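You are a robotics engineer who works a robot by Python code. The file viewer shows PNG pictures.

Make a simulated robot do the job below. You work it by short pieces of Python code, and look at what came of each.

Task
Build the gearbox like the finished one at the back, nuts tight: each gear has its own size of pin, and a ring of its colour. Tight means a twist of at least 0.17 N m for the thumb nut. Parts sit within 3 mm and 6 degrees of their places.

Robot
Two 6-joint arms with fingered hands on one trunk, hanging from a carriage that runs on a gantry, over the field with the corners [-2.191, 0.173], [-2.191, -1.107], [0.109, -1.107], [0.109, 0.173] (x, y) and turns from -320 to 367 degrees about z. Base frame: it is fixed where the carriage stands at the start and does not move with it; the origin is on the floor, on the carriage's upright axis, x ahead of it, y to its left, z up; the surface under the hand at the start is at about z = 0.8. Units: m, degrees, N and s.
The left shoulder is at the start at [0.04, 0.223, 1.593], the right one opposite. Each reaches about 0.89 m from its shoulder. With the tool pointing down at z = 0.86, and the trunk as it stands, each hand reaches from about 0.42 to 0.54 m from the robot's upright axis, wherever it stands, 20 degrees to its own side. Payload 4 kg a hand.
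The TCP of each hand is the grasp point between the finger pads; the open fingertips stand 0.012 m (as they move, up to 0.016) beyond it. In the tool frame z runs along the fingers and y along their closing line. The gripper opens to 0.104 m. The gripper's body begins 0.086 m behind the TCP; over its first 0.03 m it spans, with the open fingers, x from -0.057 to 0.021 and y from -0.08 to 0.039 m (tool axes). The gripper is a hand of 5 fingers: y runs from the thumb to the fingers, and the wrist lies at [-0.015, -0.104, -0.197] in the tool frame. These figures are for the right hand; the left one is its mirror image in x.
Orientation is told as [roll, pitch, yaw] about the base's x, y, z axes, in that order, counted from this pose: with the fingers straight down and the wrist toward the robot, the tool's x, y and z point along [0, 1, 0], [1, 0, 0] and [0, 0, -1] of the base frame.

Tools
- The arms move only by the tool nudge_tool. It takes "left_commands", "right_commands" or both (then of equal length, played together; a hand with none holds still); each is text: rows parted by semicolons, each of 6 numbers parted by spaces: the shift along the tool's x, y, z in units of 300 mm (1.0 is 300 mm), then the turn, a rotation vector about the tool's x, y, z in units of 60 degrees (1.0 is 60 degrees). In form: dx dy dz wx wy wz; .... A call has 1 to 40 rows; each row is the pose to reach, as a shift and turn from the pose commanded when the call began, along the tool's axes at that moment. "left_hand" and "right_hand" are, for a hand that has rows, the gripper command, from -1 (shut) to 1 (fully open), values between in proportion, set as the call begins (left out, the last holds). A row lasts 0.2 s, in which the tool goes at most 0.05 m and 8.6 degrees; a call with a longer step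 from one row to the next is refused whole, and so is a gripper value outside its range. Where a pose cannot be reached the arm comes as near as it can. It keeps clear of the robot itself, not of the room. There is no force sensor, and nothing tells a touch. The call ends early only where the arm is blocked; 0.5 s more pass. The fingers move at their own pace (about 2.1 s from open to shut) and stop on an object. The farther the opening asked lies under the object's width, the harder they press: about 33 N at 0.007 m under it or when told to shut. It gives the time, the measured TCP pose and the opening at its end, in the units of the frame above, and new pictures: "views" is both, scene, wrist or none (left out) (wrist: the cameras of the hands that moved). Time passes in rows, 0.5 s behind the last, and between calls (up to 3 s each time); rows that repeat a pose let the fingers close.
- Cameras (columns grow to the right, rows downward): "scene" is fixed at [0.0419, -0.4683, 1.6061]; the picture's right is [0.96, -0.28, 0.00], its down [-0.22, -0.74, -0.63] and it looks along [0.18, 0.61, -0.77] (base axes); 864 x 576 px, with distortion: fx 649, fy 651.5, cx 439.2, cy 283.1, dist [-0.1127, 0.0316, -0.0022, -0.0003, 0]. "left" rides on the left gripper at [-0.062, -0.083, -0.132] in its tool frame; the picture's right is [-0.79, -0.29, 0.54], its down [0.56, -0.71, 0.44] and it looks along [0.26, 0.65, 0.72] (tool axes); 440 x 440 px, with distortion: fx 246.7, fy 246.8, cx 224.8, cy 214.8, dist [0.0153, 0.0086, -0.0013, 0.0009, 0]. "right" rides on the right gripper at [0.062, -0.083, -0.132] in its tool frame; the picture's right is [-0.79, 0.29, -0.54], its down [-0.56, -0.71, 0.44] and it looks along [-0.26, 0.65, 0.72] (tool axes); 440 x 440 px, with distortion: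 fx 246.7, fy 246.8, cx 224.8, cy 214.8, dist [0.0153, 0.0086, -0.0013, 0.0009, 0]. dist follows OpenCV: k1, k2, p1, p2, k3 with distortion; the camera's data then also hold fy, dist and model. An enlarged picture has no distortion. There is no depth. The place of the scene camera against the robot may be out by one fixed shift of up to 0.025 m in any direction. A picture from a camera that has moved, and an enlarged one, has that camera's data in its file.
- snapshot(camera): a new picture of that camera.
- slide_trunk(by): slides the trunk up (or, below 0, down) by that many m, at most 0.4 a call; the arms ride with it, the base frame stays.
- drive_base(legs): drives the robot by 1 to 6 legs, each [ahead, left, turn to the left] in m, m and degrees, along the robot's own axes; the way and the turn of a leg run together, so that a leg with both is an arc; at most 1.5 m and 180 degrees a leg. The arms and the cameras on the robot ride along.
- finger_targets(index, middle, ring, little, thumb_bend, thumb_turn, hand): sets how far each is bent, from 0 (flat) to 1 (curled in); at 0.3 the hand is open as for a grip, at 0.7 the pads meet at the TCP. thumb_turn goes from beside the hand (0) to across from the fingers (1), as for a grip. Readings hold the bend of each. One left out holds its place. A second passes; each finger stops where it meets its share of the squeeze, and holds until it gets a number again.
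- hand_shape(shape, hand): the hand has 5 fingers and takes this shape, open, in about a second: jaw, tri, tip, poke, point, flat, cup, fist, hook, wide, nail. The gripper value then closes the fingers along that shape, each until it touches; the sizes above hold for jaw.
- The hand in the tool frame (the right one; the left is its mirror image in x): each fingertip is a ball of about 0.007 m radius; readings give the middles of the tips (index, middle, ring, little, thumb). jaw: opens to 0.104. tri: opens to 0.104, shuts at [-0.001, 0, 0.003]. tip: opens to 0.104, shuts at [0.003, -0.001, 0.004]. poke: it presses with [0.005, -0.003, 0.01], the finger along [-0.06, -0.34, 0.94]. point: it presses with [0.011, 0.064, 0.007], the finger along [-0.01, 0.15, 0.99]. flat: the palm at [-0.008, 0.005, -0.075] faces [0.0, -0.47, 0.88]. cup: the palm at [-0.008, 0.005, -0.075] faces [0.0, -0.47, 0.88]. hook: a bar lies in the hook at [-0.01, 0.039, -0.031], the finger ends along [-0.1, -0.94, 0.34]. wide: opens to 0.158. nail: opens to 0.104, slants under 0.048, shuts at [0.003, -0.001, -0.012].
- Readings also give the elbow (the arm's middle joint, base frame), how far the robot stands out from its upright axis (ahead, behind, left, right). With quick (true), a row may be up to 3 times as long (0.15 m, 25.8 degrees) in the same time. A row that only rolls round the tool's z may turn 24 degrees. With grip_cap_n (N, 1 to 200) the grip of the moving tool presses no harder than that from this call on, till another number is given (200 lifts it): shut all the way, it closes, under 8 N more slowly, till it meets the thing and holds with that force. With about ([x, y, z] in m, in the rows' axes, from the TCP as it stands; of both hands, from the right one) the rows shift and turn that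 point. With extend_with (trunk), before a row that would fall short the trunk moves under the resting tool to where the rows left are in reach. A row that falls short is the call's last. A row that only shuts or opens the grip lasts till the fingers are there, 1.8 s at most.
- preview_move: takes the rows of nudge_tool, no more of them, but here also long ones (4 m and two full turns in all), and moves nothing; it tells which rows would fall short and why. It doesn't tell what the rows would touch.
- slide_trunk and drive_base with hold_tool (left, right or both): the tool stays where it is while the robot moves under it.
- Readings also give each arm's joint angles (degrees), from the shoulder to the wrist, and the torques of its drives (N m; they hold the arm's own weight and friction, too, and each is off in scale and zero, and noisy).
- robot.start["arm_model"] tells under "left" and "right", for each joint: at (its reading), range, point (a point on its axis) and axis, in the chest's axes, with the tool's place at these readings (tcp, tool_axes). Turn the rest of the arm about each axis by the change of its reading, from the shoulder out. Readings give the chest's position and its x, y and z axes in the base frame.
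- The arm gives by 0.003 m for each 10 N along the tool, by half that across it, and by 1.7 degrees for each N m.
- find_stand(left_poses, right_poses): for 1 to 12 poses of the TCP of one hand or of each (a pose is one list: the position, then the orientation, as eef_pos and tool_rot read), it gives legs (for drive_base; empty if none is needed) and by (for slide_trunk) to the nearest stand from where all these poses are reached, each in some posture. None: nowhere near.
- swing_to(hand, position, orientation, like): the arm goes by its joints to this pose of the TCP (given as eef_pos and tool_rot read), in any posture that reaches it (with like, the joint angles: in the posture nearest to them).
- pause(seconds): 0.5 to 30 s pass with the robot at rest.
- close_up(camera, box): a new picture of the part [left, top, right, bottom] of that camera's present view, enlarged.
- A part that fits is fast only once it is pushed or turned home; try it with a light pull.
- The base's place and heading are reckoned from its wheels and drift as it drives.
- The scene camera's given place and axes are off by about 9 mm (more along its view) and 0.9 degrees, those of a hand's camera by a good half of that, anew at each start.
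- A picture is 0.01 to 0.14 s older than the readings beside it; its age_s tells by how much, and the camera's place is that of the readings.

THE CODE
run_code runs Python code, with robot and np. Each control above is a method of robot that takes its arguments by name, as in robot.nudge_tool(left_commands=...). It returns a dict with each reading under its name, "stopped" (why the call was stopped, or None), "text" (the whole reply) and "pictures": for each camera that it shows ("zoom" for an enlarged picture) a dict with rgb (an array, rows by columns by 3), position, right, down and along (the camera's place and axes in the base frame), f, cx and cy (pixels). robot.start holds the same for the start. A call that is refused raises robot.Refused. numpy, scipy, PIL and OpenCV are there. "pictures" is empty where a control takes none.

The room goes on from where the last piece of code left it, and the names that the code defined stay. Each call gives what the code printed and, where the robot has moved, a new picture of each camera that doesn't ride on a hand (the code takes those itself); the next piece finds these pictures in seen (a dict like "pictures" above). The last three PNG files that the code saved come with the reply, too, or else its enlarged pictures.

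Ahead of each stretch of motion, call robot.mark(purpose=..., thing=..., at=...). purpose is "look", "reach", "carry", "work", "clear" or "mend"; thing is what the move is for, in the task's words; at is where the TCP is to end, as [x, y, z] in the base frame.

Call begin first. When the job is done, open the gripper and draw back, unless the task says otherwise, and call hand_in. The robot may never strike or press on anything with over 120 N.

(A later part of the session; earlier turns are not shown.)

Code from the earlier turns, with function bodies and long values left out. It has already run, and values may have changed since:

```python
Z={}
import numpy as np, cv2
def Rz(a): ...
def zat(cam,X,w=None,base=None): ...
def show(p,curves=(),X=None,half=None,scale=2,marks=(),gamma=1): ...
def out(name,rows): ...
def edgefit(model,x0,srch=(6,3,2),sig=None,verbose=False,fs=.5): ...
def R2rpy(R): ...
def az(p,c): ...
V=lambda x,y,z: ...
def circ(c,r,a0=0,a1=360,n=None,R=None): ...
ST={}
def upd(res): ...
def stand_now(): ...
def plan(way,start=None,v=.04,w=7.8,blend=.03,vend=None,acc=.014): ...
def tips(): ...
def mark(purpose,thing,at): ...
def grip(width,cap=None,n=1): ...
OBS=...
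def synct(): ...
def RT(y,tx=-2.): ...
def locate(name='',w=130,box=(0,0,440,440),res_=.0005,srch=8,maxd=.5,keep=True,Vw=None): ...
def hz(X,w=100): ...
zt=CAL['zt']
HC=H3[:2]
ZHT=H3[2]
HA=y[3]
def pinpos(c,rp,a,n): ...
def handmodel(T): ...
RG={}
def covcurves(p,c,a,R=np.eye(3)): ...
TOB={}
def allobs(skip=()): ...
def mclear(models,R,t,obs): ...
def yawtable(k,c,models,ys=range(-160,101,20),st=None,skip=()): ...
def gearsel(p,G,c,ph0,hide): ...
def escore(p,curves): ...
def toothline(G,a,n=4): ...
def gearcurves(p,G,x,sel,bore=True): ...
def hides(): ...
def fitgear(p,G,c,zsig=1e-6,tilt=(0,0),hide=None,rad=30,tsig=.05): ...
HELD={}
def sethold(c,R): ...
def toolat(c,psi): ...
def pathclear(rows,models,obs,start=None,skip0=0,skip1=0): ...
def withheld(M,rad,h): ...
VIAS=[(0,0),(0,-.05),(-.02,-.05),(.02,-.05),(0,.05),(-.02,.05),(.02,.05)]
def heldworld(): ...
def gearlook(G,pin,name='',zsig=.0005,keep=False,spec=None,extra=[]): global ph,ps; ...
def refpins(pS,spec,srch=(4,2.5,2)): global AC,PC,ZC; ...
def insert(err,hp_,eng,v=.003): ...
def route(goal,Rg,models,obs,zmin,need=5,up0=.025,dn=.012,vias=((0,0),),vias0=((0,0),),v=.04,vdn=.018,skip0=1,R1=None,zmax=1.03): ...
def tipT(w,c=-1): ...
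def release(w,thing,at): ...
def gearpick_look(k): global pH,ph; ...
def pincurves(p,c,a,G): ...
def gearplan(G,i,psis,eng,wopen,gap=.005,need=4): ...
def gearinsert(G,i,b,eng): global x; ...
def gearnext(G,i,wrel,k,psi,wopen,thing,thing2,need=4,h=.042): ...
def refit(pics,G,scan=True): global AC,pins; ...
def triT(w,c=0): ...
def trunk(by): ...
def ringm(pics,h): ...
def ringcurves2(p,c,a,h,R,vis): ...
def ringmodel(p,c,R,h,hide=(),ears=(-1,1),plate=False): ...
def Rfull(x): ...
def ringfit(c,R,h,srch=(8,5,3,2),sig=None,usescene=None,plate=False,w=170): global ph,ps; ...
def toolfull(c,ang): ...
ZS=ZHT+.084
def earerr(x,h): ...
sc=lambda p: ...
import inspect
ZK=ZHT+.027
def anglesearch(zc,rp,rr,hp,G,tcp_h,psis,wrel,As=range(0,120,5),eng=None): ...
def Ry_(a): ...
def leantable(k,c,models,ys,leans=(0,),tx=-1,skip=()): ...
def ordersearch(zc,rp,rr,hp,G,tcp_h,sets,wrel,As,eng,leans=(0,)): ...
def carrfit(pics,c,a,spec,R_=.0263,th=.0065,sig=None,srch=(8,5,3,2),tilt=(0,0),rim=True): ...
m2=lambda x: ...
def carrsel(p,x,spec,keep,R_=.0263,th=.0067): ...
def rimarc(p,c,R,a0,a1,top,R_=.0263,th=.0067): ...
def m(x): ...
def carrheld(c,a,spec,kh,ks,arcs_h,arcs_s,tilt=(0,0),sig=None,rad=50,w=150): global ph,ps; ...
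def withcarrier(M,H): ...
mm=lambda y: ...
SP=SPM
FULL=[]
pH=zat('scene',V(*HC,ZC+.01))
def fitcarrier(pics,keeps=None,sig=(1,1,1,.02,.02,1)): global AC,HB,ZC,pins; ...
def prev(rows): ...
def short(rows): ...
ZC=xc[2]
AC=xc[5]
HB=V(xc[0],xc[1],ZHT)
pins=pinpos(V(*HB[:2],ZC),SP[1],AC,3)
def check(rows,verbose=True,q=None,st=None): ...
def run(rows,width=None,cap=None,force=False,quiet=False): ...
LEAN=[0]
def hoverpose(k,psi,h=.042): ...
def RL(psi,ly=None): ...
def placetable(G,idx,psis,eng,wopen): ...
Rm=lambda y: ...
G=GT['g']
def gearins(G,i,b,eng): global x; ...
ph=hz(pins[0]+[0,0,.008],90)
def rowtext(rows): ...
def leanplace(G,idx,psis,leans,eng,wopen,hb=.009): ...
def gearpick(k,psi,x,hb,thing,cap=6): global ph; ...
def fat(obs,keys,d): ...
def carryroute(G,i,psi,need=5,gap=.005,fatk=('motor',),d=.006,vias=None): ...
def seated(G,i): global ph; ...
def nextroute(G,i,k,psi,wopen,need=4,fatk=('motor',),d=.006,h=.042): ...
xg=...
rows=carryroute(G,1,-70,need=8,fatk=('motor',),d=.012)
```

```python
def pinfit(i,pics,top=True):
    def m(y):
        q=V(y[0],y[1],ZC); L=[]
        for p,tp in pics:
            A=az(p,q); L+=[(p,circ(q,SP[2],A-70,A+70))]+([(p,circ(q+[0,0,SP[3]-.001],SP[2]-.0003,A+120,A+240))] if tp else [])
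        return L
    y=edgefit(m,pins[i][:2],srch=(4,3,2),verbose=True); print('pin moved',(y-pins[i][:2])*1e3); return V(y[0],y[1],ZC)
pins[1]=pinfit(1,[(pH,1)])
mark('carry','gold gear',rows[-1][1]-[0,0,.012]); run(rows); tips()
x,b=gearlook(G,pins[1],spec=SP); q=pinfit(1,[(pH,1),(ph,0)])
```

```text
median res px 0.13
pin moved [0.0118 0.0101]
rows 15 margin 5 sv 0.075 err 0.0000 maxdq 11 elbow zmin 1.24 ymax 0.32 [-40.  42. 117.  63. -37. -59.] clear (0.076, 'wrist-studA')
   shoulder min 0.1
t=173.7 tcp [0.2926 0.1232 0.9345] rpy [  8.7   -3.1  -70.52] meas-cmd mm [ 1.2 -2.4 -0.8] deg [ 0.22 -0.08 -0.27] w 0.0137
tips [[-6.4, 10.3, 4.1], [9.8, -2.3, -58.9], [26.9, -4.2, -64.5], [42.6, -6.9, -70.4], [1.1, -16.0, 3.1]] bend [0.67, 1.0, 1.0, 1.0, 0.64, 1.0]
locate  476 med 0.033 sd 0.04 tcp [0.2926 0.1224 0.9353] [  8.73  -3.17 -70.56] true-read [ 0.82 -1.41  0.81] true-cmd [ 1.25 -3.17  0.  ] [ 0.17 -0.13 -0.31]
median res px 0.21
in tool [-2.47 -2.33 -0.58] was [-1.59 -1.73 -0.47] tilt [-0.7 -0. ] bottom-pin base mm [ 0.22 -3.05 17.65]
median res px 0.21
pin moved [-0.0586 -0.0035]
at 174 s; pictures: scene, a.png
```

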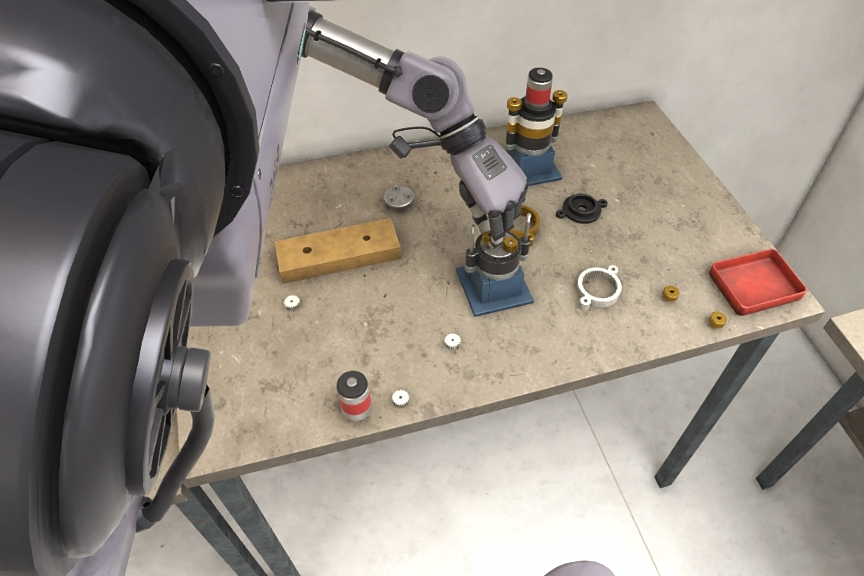

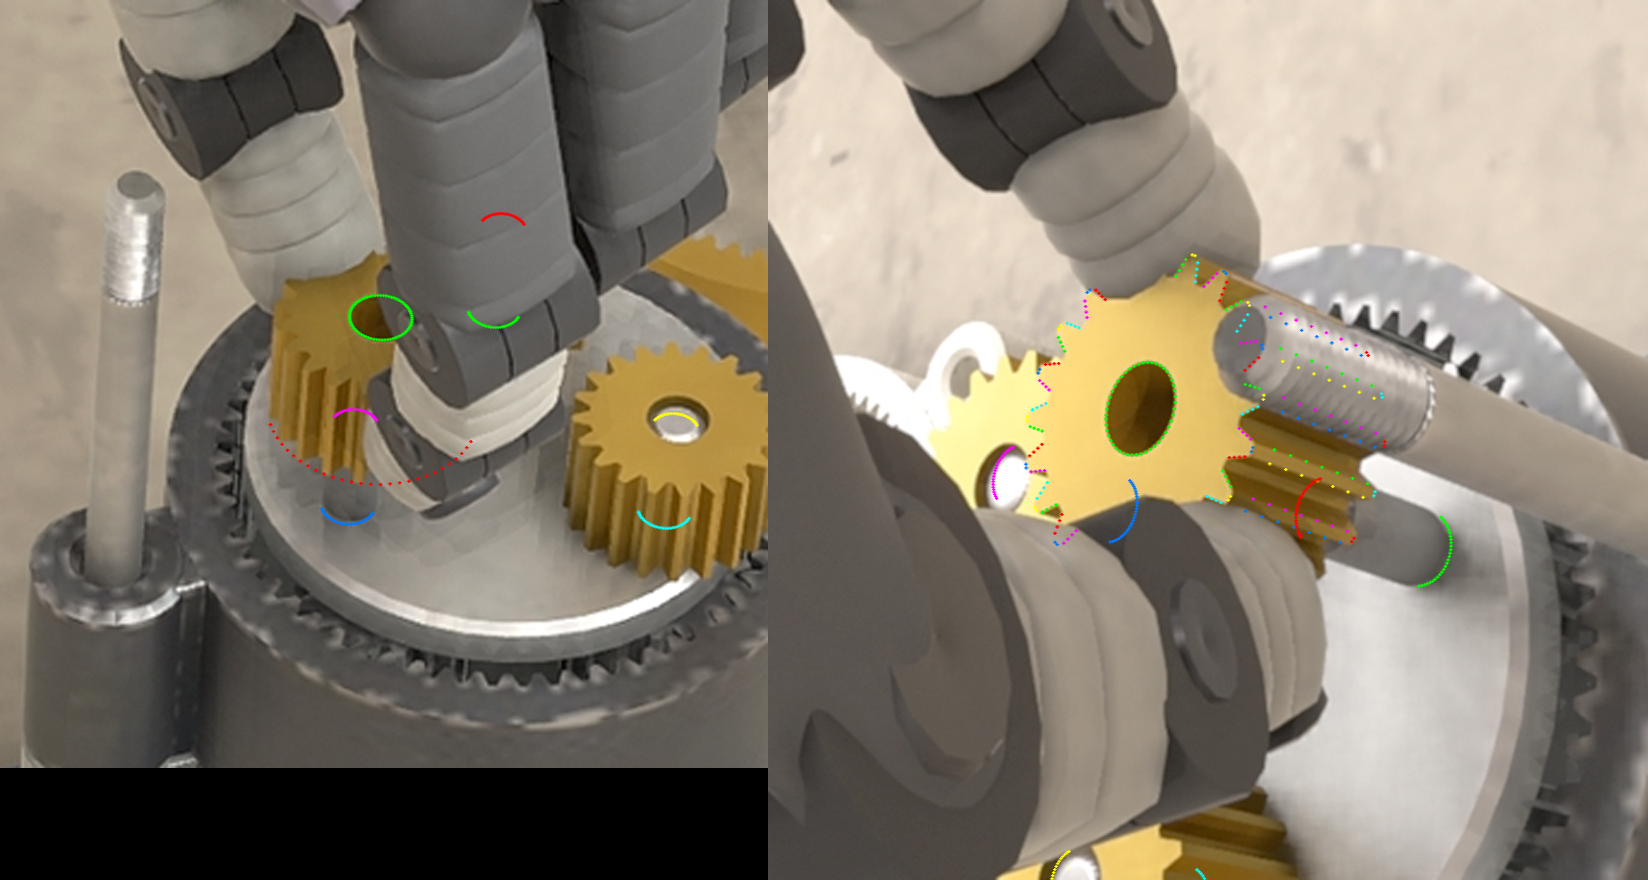

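```python
def insert(err,hp_,eng,v=.003):
    synct(); R,t=ST['cmd']; d=V(-err[0],-err[1],0); gap=err[2]-hp_
    w=[(t+d-[0,0,max(gap-.0035,.0005)],R,.002)] if np.linalg.norm(d)>.002 else []
    run(plan(w+[(t+d-[0,0,max(gap-.002,.001)],R,.002 if w else .003),(t+d-[0,0,gap+eng],R,v)],blend=.001)); tips()
b=gearins(G,1,b,.008)
```

```text
rows 6 margin 26 sv 0.075 err 0.0000 maxdq 1 elbow zmin 1.27 ymax 0.31 [-39.  39. 114.  63. -38. -63.] clear (0.066, 'wrist-studA')
   shoulder min 39.5
t=175.2 tcp [0.2913 0.1273 0.921 ] rpy [  8.7   -3.1  -70.52] meas-cmd mm [-1.2  1.8 -1.3] deg [0.06 0.05 0.04] w 0.0114
tips [[-6.4, 12.1, 4.7], [9.8, -2.3, -58.9], [26.9, -4.2, -64.5], [42.6, -6.9, -70.4], [1.1, -16.0, 3.1]] bend [0.65, 1.0, 1.0, 1.0, 0.64, 1.0]
locate  492 med 0.032 sd 0.04 tcp [0.2917 0.1269 0.9228] [  8.8   -3.11 -70.6 ] true-read [ 0.68 -0.46  1.15] true-cmd [-0.71  1.46  0.49] [ 0.09 -0.05 -0.03]
median res px 0.21
in tool [-2.85 -1.67 -0.62] was [-2.47 -2.33 -0.58] tilt [ 1.7 -2.1] bottom-pin base mm [-0.38  1.27  5.21]
at 175 s; pictures: scene, a.png
```

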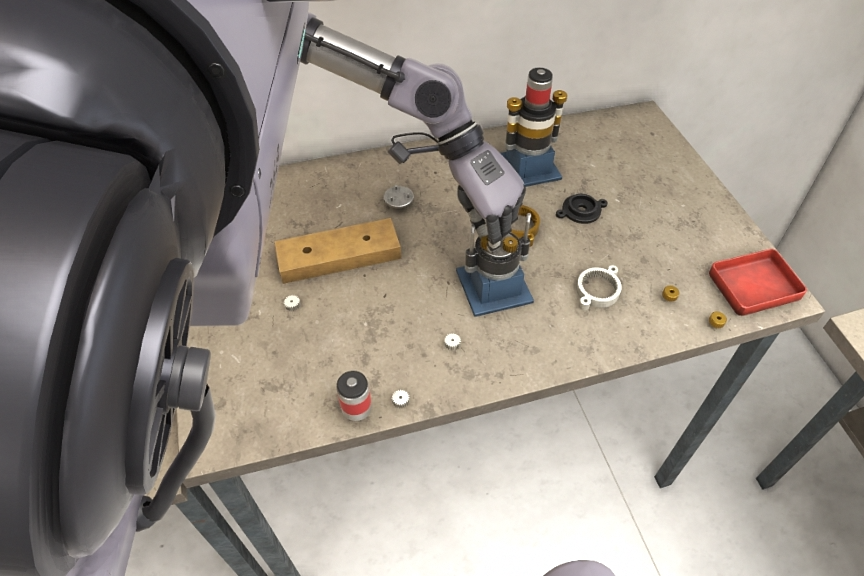

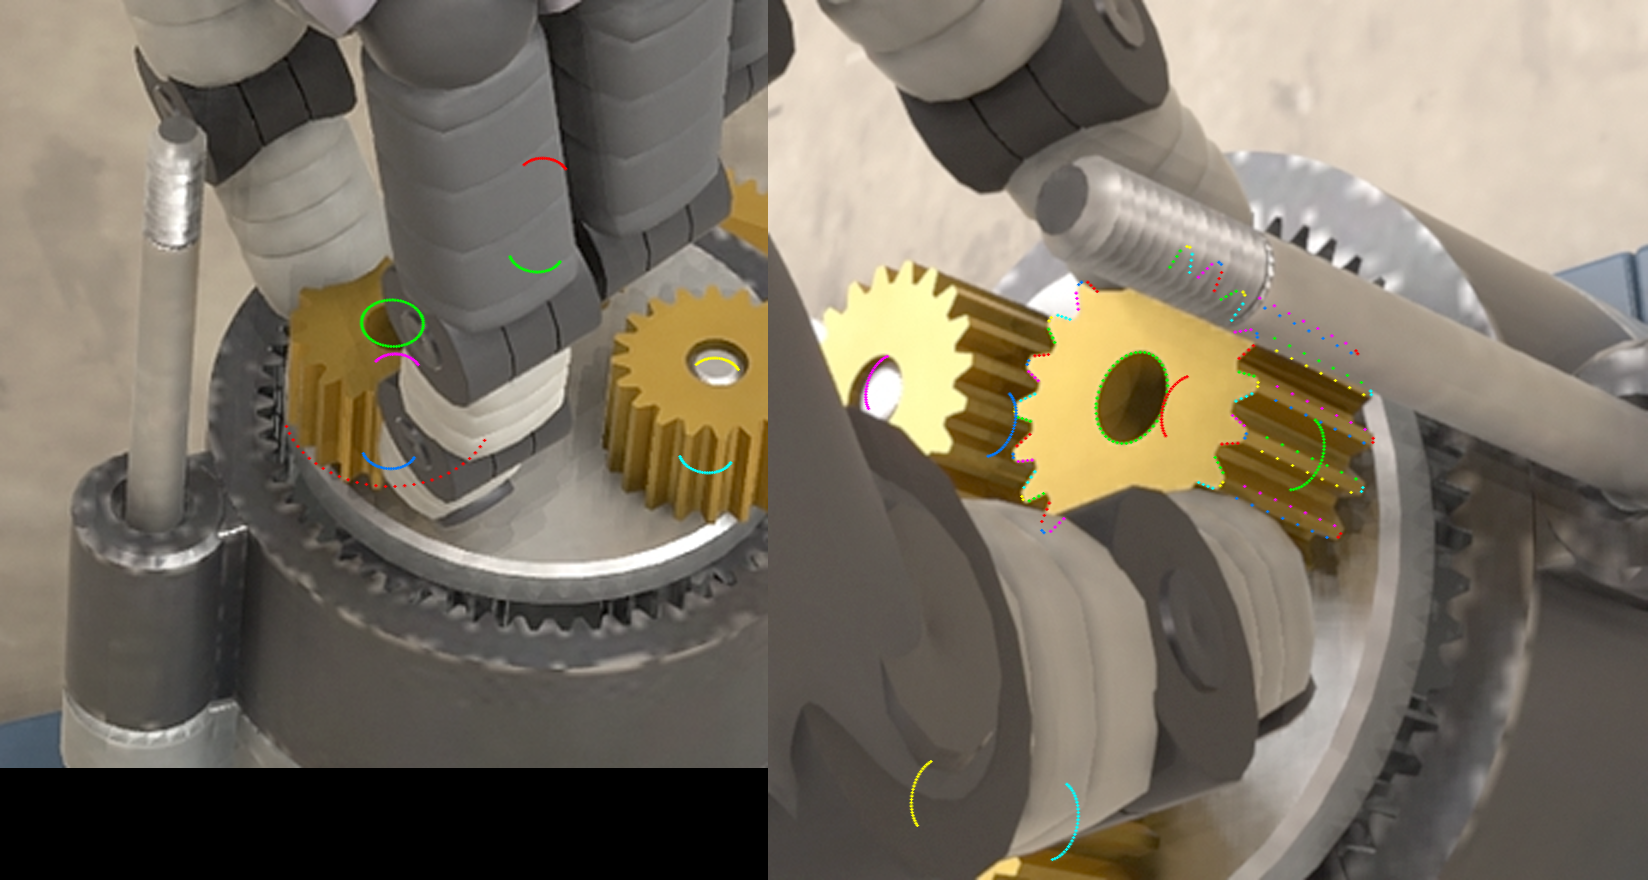

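```python
synct(); release(.024,'gold gear',ST['cmd'][1]+[0,0,.06]); seated(G,1)
FULL.append(1); OBS['pin1']=(pins[1][:2],G['ro'],ZC+G['h'])
hG=.020; cG=RG['ringG']['c'].copy(); ZG=ZK+hG
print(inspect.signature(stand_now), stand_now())
yawtable('ringG',V(cG[0],cG[1],zt+.0145),[handmodel(triT(84,-1))],range(-140,101,10))
ob=dict(OBS)
for w in (76,):
    print([(y,mclear([handmodel(triT(w,-.5)),handmodel(triT(64,-.5))],RT(y,-2),V(*HC,ZK+.0145),{k:OBS[k] for k in ('studA','studB')})[0]) for y in range(-140,101,10)])
```

```text
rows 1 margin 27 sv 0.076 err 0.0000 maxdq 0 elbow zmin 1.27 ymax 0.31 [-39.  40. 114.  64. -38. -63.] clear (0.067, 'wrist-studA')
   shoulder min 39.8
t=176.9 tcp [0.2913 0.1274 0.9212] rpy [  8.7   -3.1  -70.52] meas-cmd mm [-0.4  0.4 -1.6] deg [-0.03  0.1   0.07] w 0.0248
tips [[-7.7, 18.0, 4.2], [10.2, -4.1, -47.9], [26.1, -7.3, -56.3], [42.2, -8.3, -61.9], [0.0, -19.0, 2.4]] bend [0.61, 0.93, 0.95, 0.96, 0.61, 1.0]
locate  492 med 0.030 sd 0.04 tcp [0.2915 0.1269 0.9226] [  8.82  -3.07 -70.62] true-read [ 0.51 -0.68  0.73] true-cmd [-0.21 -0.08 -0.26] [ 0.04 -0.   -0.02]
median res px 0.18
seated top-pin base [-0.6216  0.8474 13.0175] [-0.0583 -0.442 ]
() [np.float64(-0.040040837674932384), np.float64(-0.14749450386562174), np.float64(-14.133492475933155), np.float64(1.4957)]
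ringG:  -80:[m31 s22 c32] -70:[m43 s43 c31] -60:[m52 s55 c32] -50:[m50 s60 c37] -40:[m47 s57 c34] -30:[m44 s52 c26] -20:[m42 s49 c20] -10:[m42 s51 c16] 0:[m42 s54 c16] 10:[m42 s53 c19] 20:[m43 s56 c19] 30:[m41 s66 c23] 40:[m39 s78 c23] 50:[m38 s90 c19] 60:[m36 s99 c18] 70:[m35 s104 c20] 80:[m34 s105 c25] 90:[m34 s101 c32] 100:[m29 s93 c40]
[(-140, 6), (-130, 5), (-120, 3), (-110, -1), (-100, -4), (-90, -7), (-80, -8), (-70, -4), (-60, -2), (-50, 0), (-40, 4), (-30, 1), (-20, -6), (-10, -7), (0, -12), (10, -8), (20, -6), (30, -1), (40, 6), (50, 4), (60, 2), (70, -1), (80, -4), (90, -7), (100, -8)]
at 177 s; pictures: scene, b.png
```

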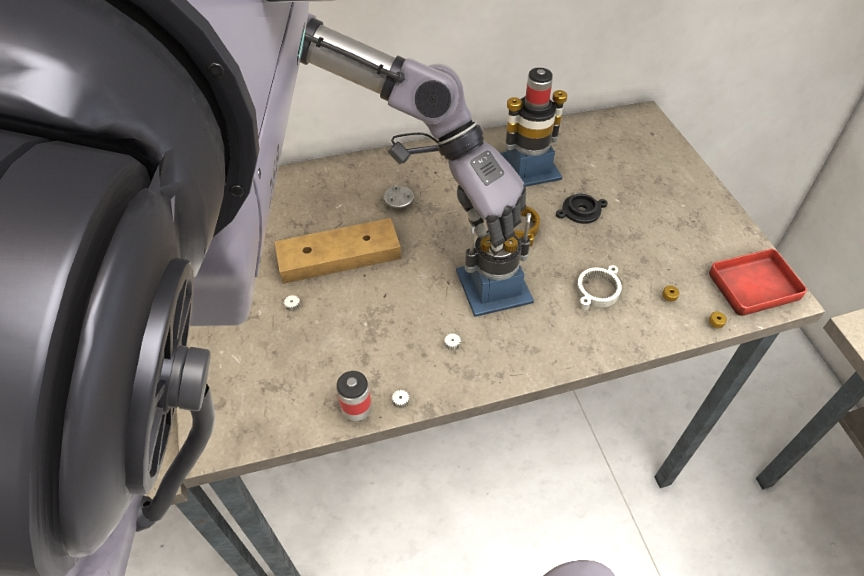

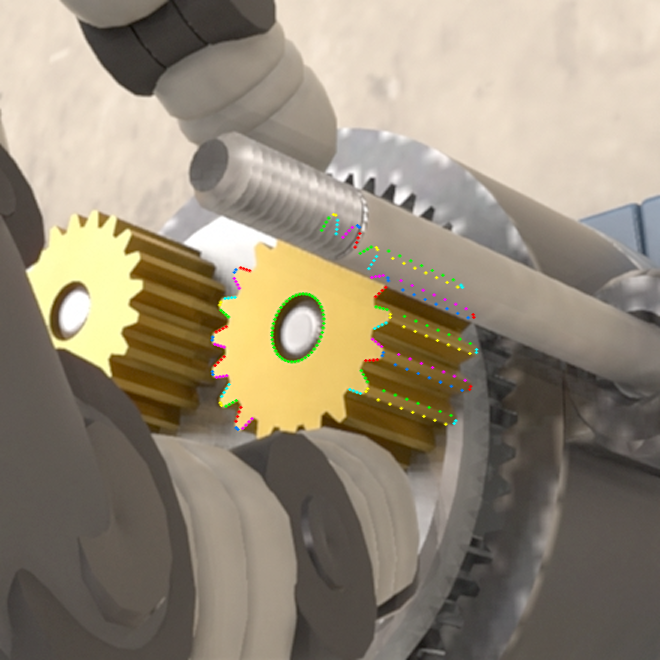

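```python
synct(); R,t=ST['cmd']; LEAN[0]=0
top=V(t[0]+.02,t[1]+.03,ZS+.03)
rows=plan([(V(t[0],t[1],t[2]+.04),R,.025),(top,RT(-60,-2),.03)],blend=.015)
Mo=handmodel(tipT(26)); print(pathclear(rows,[Mo],{k:OBS[k] for k in ('studA','studB')}), mclear([handmodel(triT(104))],*rows[-1],OBS))
mark('clear','gold gear',top); run(rows)
TOFFr=V(.001,-.0005,0); Rg=RT(-39.3,-2); goal=V(cG[0],cG[1],zt+.045)-Rg@TOFFr; mark('reach','gold ring',goal-[0,0,.03])
upd(robot.hand_shape(shape='tri',hand='left')); tips()
Ms=[handmodel(triT(104)),handmodel(triT(84))]
rows=plan([(V(.375,.222,top[2]-.01),RT(-45,-2),.04),(goal+[0,0,.03],Rg,.035),(goal,Rg,.018)],blend=[.04,.025]); check(rows); print([mclear(Ms,*r,allobs()) for r in rows],pathclear(rows,Ms,allobs()))
```

```text
(13, 'studA', 0) (26, 'studB')
rows 6 margin 18 sv 0.051 err 0.0000 maxdq 9 elbow zmin 1.28 ymax 0.38 [-48.  64. 120.  67. -25. -33.] clear (0.074, 'wrist-studA')
   shoulder min 41.3
t=178.7 tcp [0.3106 0.1578 0.9854] rpy [ -0.3   -2.3  -59.72] meas-cmd mm [-0.9  0.9 -0.2] deg [-0.41  0.11  0.27] w 0.0248
tips [[-11.4, 58.1, 2.5], [9.9, 56.5, 3.3], [26.8, -7.3, -55.2], [42.2, -8.3, -61.9], [0.3, -57.6, 1.8]] bend [0.3, 0.32, 0.95, 0.96, 0.31, 0.98]
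rows 9 margin 19 sv 0.046 err 0.0000 maxdq 8 elbow zmin 1.23 ymax 0.38 [-16.  39.  77.  80. -36. -60.] clear (0.046, 'arm-ref')
   shoulder min 39.0
[(20, 'studB'), (18, 'studB'), (34, 'studB'), (62, 'studB'), (63, 'ref'), (52, 'ref'), (41, 'ringG'), (25, 'ringG'), (18, 'ringG')] (18, 'ringG', 8)
at 180 s; pictures: scene
```

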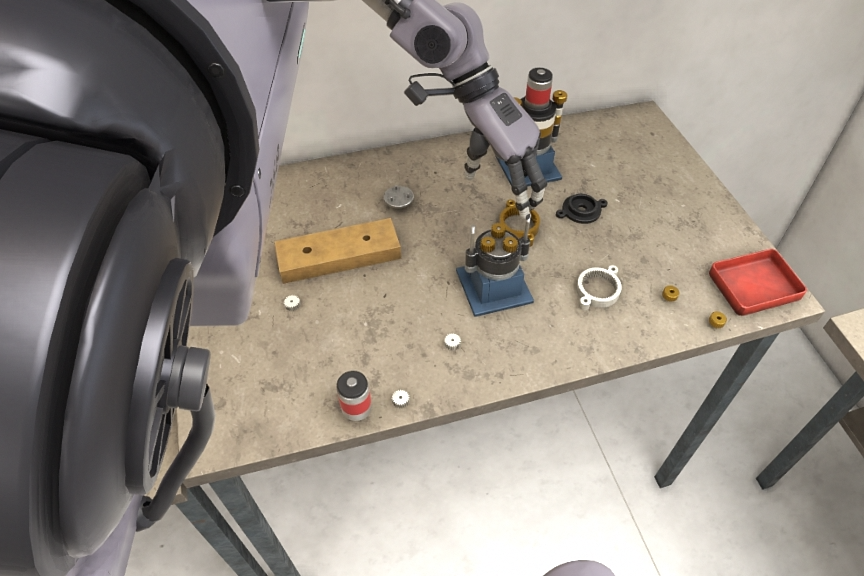

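```python
locate('',keep=False); pw=hz(V(*HC,ZC+.01),120); pH=zat('scene',V(*HC,ZC+.01))
def planetfit(pics,G,a):
    mm=lambda y:[(p,circ(q,G['rb'])) for p in pics for q in pinpos(y[:3],SP[1],y[3],SP[0])]
    a=max((escore(pics[0],[q for p,q in mm(np.r_[HB[:2],ZC+G['h'],b]) if p is pics[0]]),b) for b in a+np.radians(np.arange(-10,10.1,.5)))[1]
    y=edgefit(mm,[*HB[:2],ZC+G['h'],a],srch=(6,4,2),verbose=True); print('planet centre-HC',(y[:2]-HC)*1e3,'top-ZHT',(y[2]-ZHT)*1e3,np.degrees(y[3])); return y,mm(y)
y,cv=planetfit([pH,pw],G,AC)
out('b.png',[[show(pH,[q for p,q in cv if p is pH]+[circ(V(*HC,ZK),.035)],V(*HC,ZC+.01),170,2.4),show(pw,[q for p,q in cv if p is pw]+[circ(V(*HC,ZK),.035)],scale=1.8)]])
run(rows,width=.086); tips(); locate('overG',keep=True)
ph=hz(cG,170); ps=Z['ringG']; aG=RG['ringG']['a']
m=lambda x:[(p,q) for p in (ph,ps) for q in ringmodel(p,x[:3],Rz(x[3]),x[4],hide=([(-39+128-90,50)] if p is ph else []),ears=((-1,) if p is ph else (-1,1)))]
xr=edgefit(m,[*cG,aG,.02],srch=(8,5,3,2),verbose=True); print(xr[:3],(xr[2]-zt)*1e3,np.degrees(xr[3]),xr[4]*1e3)
out('a.png',[[show(ps,[q for p,q in m(xr) if p is ps],cG,220,1.9,gamma=.8),show(ph,[q for p,q in m(xr) if p is ph],scale=2,gamma=.8)]])
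```

```text
locate  469 med 0.025 sd 0.05 tcp [0.3119 0.1571 0.9853] [ -0.27  -2.27 -59.81] true-read [ 0.04 -0.72 -0.01] true-cmd [ 0.38  0.22 -0.31] [-0.36  0.1   0.18]
median res px 0.37
planet centre-HC [-0.1394  0.5692] top-ZHT 45.754475358217306 73.027528811686
rows 9 margin 19 sv 0.046 err 0.0000 maxdq 8 elbow zmin 1.23 ymax 0.38 [-16.  39.  77.  80. -36. -60.] clear (0.046, 'arm-ref')
   shoulder min 39.0
t=181.9 tcp [0.3958 0.247  0.8463] rpy [ -0.2   -1.9  -39.22] meas-cmd mm [ 0.9  0.4 -0.3] deg [-0.09  0.2   0.07] w 0.0863
tips [[-10.0, 49.7, 4.3], [10.2, 51.1, 4.1], [26.8, -7.3, -55.2], [42.2, -9.7, -62.5], [-0.5, -51.0, 2.6]] bend [0.37, 0.36, 0.95, 0.96, 0.37, 0.98]
locate overG 417 med 0.029 sd 0.03 tcp [0.3954 0.2461 0.8462] [ -0.1   -1.86 -39.34] true-read [ 0.43 -0.87 -0.18] true-cmd [ 0.51 -0.52 -0.41] [ 0.01  0.17 -0.04]
median res px 0.20
[0.3951 0.2477 0.8208] 19.167091237895285 90.61719282175889 19.225849569910586
at 182 s; pictures: scene, b.png, a.png
```

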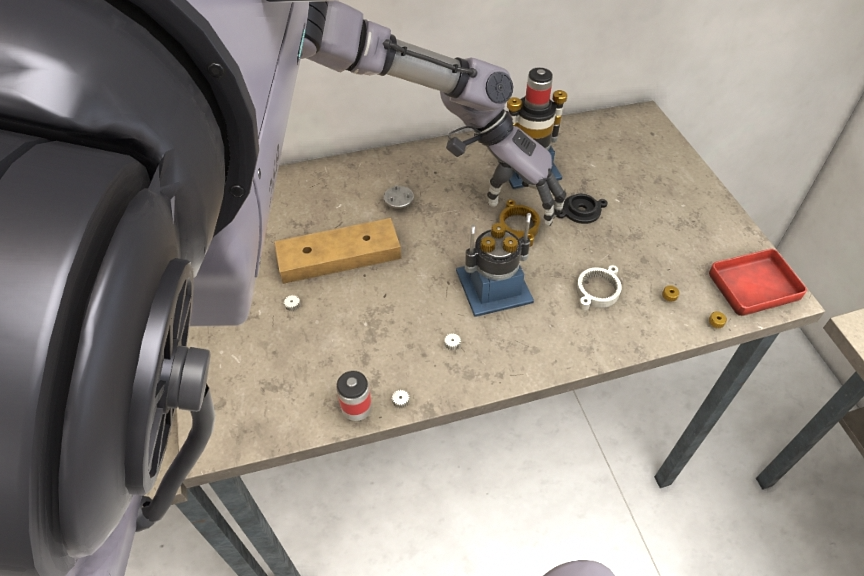

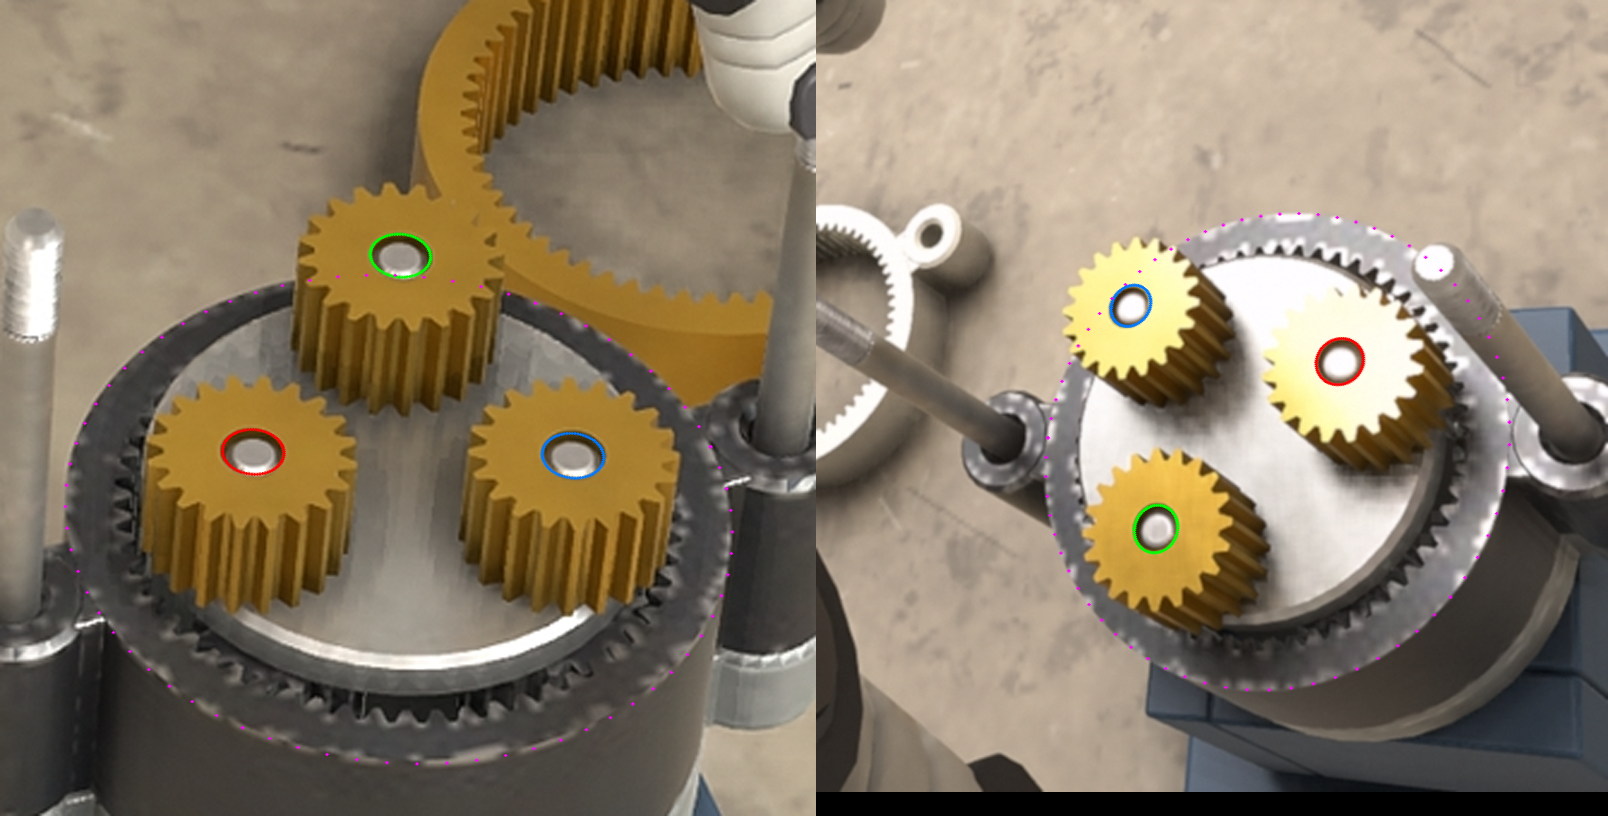

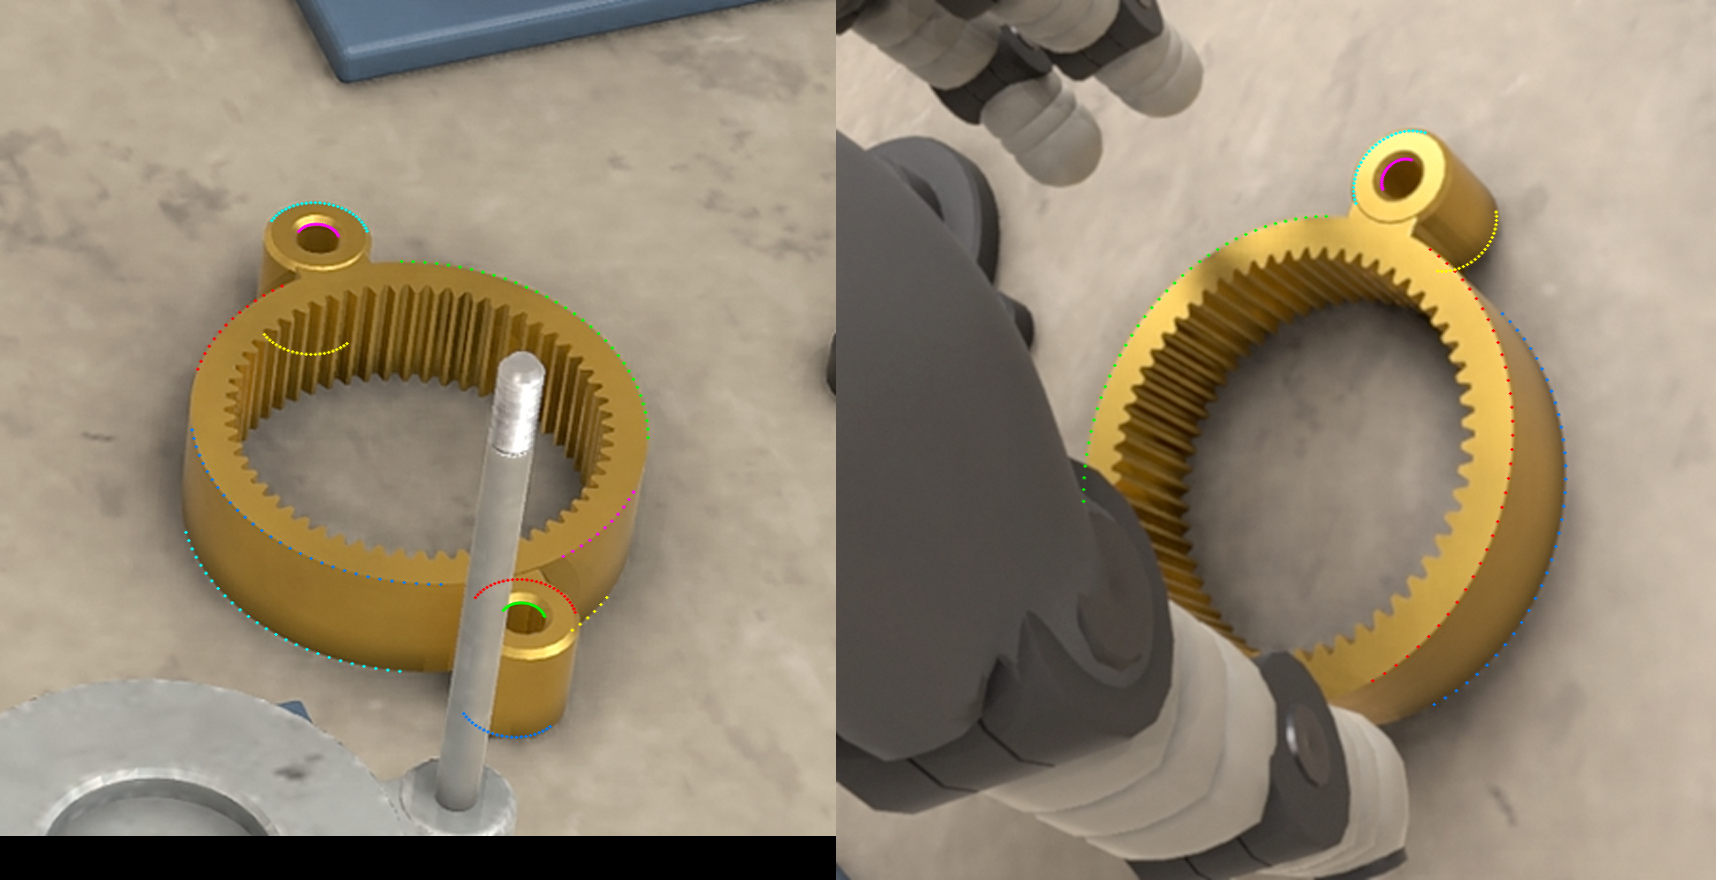

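```python
hG=.0192; ZG=ZK+hG; cG=xr[:3]; aG=xr[3]; synct(); g=V(cG[0],cG[1],zt+.0155)-Rg@TOFFr
print(mclear([handmodel(triT(86))],Rg,g,allobs()))
run(plan([(g+[0,0,.016],Rg,.012),(g,Rg,.01)],blend=.008)); grip(0,cap=20); tips(); locate('',keep=False)
x=ringfit(cG,Rz(aG),hG,sig=[1,1,.0005,.01,.01,1],usescene=([(90,100)],[-1])); print((x[:3]-cG)*1e3)
```

```text
(7, 'ringG')
rows 4 margin 51 sv 0.058 err 0.0000 maxdq 3 elbow zmin 1.22 ymax 0.27 [-11.  36.  68.  83. -37. -69.] clear (0.043, 'arm-ref')
   shoulder min 35.8
t=183.1 tcp [0.3948 0.2477 0.8166] rpy [  0.1   -2.3  -39.22] meas-cmd mm [-0.   1.1 -0.5] deg [-0.11 -0.3   0.08] w 0.0863
rows 1 margin 55 sv 0.058 err 0.0000 maxdq 1 elbow zmin 1.22 ymax 0.26 [-11.  36.  68.  83. -37. -69.] clear (0.043, 'arm-ref')
   shoulder min 35.8
t=184.8 tcp [0.3944 0.2482 0.8165] rpy [  0.1   -2.2  -39.22] meas-cmd mm [-0.4  1.6 -0.6] deg [-0.05 -0.22  0.08] w 0.0612
tips [[-8.6, 37.8, 3.6], [10.3, 37.7, 3.7], [25.5, -7.2, -59.8], [43.1, -9.9, -66.1], [0.4, -40.2, 3.6]] bend [0.46, 0.46, 0.98, 0.99, 0.46, 1.0]
locate  113 med 0.035 sd 0.09 tcp [0.3944 0.2473 0.8167] [  0.13  -2.24 -39.26] true-read [ 1.18 -0.22  1.29] true-cmd [-0.42  0.68 -0.42] [-0.04 -0.27  0.05]
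median res px 0.21
ring [0.3946 0.2481 0.8206] [ 0.04 -0.04 90.77] in tool [ 0.74 -0.26 -3.95]
[-0.5206  0.4154 -0.1331]
at 185 s; pictures: scene, a.png
```

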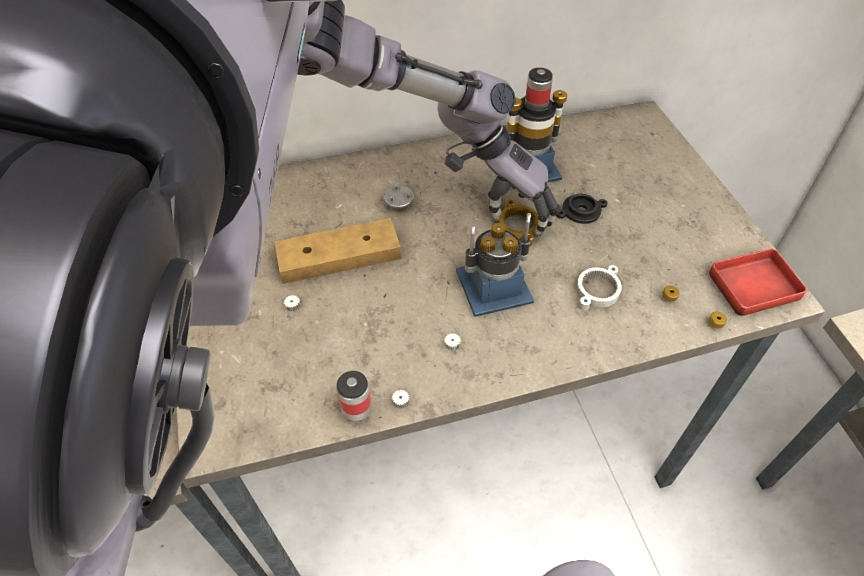

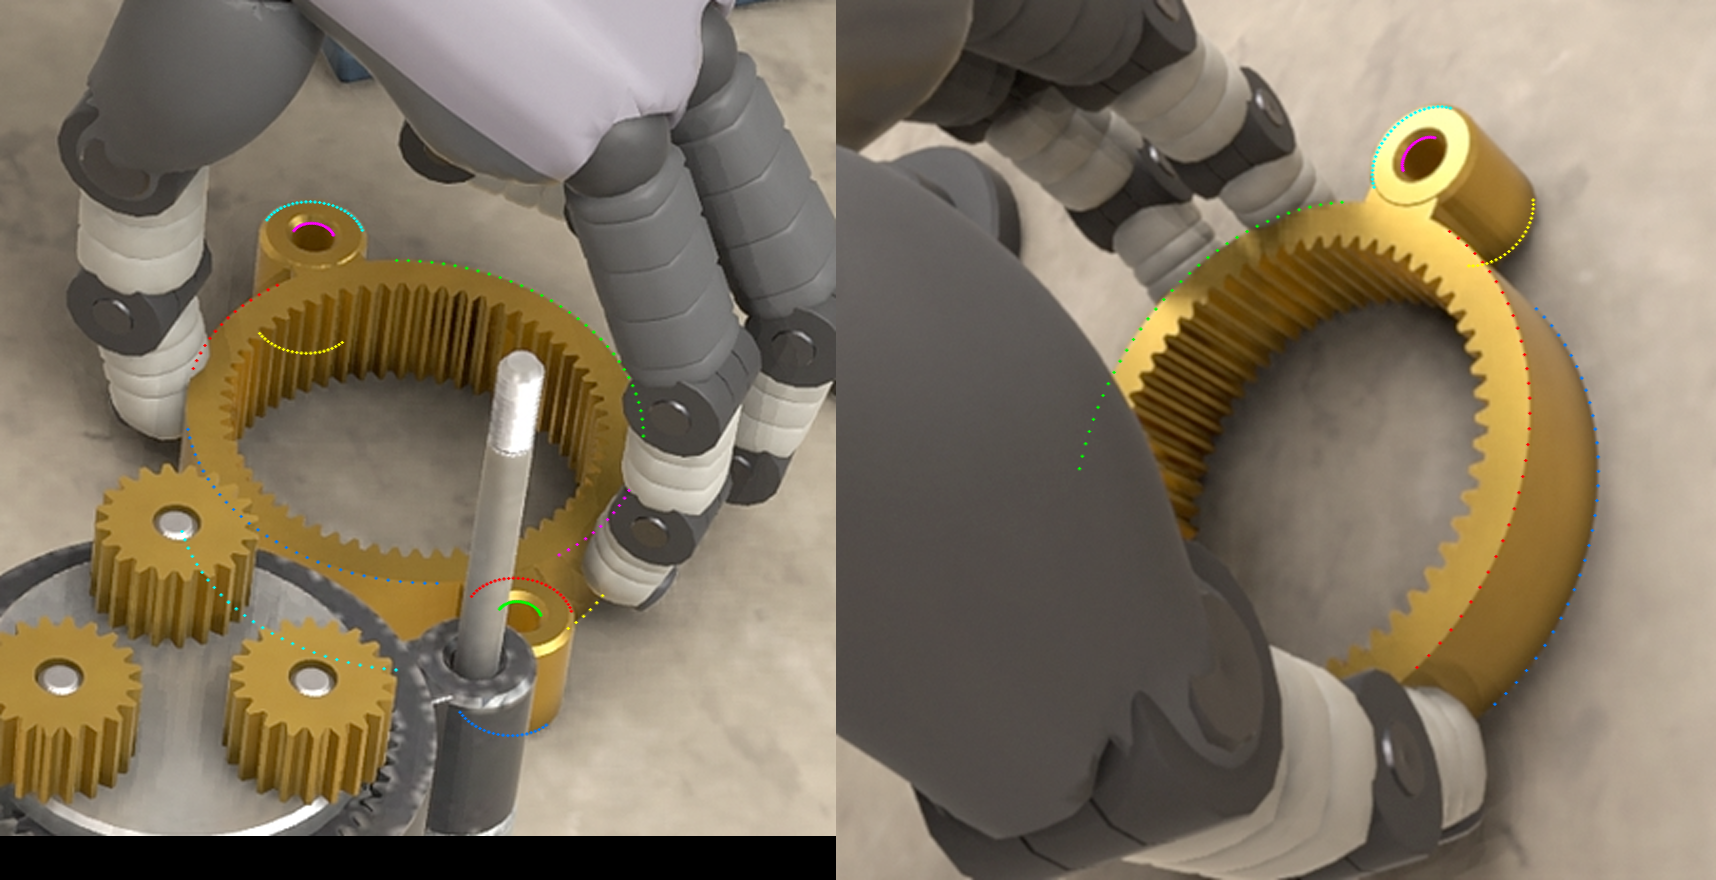

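```python
sethold(x[:3],Rfull(x)); synct()
for k in ('ringG','ringG1','ringG-1'): TOB.pop(k)
def withring(M,h):
    a=np.linspace(0,2*np.pi,24,endpoint=False)
    P=[HELD['c']+HELD['R']@V(.035*np.cos(b),.035*np.sin(b),-z) for b in a for z in (0,h)]+[HELD['c']+HELD['R']@V(s*.043+.008*np.cos(b),.008*np.sin(b),-z) for s in (-1,1) for b in a[::3] for z in (0,h)]
    return np.vstack([M[0],P]),np.r_[M[1],np.zeros(len(P))]
Mh=withring(handmodel(np.array(ST['rd']['left_fingertips'])*1e3),hG)
goal,Rg=toolfull(V(*HC,ZS+.005+hG),np.degrees(HA)); print(goal,R2rpy(Rg)); R0,t0=ST['cmd']; Ra=lambda a:toolfull(V(0,0,0),a)[1]
rows=plan([(t0+[0,0,.04],R0,.02),(V(.385,.232,.95),Ra(78),.04),(V(.345,.18,goal[2]+.018),Ra(45),.04),(goal+[0,0,.012],Rg,.025),(goal,Rg,.01)],blend=[.03,.04,.03,.008])
check(rows); print([mclear([Mh],*r,allobs()) for r in rows]); print(prev(rows)[:120])
```

```text
[0.3069 0.1312 0.9759] [   0.0798   -2.2298 -130.1059]
rows 20 margin 14 sv 0.058 err 0.0000 maxdq 8 elbow zmin 1.22 ymax 0.37 [ -12.   39.  106.   76. -101. -102.] clear (0.044, 'arm-ref')
   shoulder min 36.8
[(36, 'foot2'), (42, 'foot2'), (48, 'ref'), (51, 'ref'), (49, 'studB'), (36, 'studB'), (26, 'studB'), (25, 'studB'), (24, 'studB'), (24, 'studB'), (22, 'studB'), (22, 'studB'), (21, 'studB'), (20, 'studB'), (20, 'studA'), (19, 'studA'), (18, 'studA'), (18, 'studA'), (13, 'studA'), (6, 'studA')]
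every row is in reach
left fingertips at the last pose, as now bent (base frame): [[0.276, 0.108, 0.974], [0.29, 0.096,
at 185 s; pictures: scene
```

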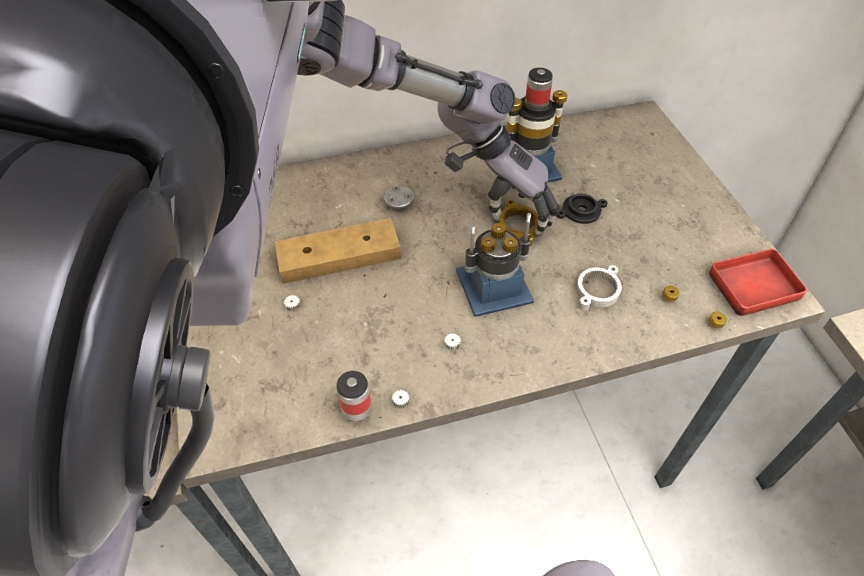

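```python
mark('carry','gold ring',goal-[0,0,ZS+.005-ZK]); run(rows); tips(); locate('',keep=False)
c,tl=heldworld(); x=ringfit(c,ST['true'][0]@HELD['R'],hG,usescene=([(-130,40),(90,90)],[-1,1])); earerr(x,hG); print('held was',HELD['c']*1e3)
```

```text
rows 20 margin 14 sv 0.058 err 0.0000 maxdq 8 elbow zmin 1.22 ymax 0.37 [ -12.   39.  106.   76. -101. -102.] clear (0.044, 'arm-ref')
   shoulder min 36.8
t=189.2 tcp [0.3075 0.1315 0.9763] rpy [   0.2    -2.5  -129.92] meas-cmd mm [0.6 0.3 0.4] deg [-0.28  0.08  0.19] w 0.0599
tips [[-8.5, 37.0, 4.8], [10.1, 37.0, 3.5], [26.7, -4.1, -66.0], [42.8, -7.3, -71.4], [0.4, -40.2, 3.6]] bend [0.47, 0.47, 1.0, 1.0, 0.47, 1.0]
locate  633 med 0.030 sd 0.04 tcp [0.3068 0.1302 0.9765] [   0.27   -2.44 -129.85] true-read [ 0.66 -0.63  0.83] true-cmd [-0.09 -1.02  0.61] [-0.29 -0.01  0.26]
median res px 0.28
ring [0.3081 0.1304 0.9803] [-0.68 -0.13  0.02] in tool [ 0.82 -0.82 -3.83]
ear -1 [ 0.38 -0.93  5.37]
ear 1 [ 0.38 -0.77  5.57]
held was [ 0.7361 -0.2571 -3.946 ]
at 189 s; pictures: scene, a.png
```

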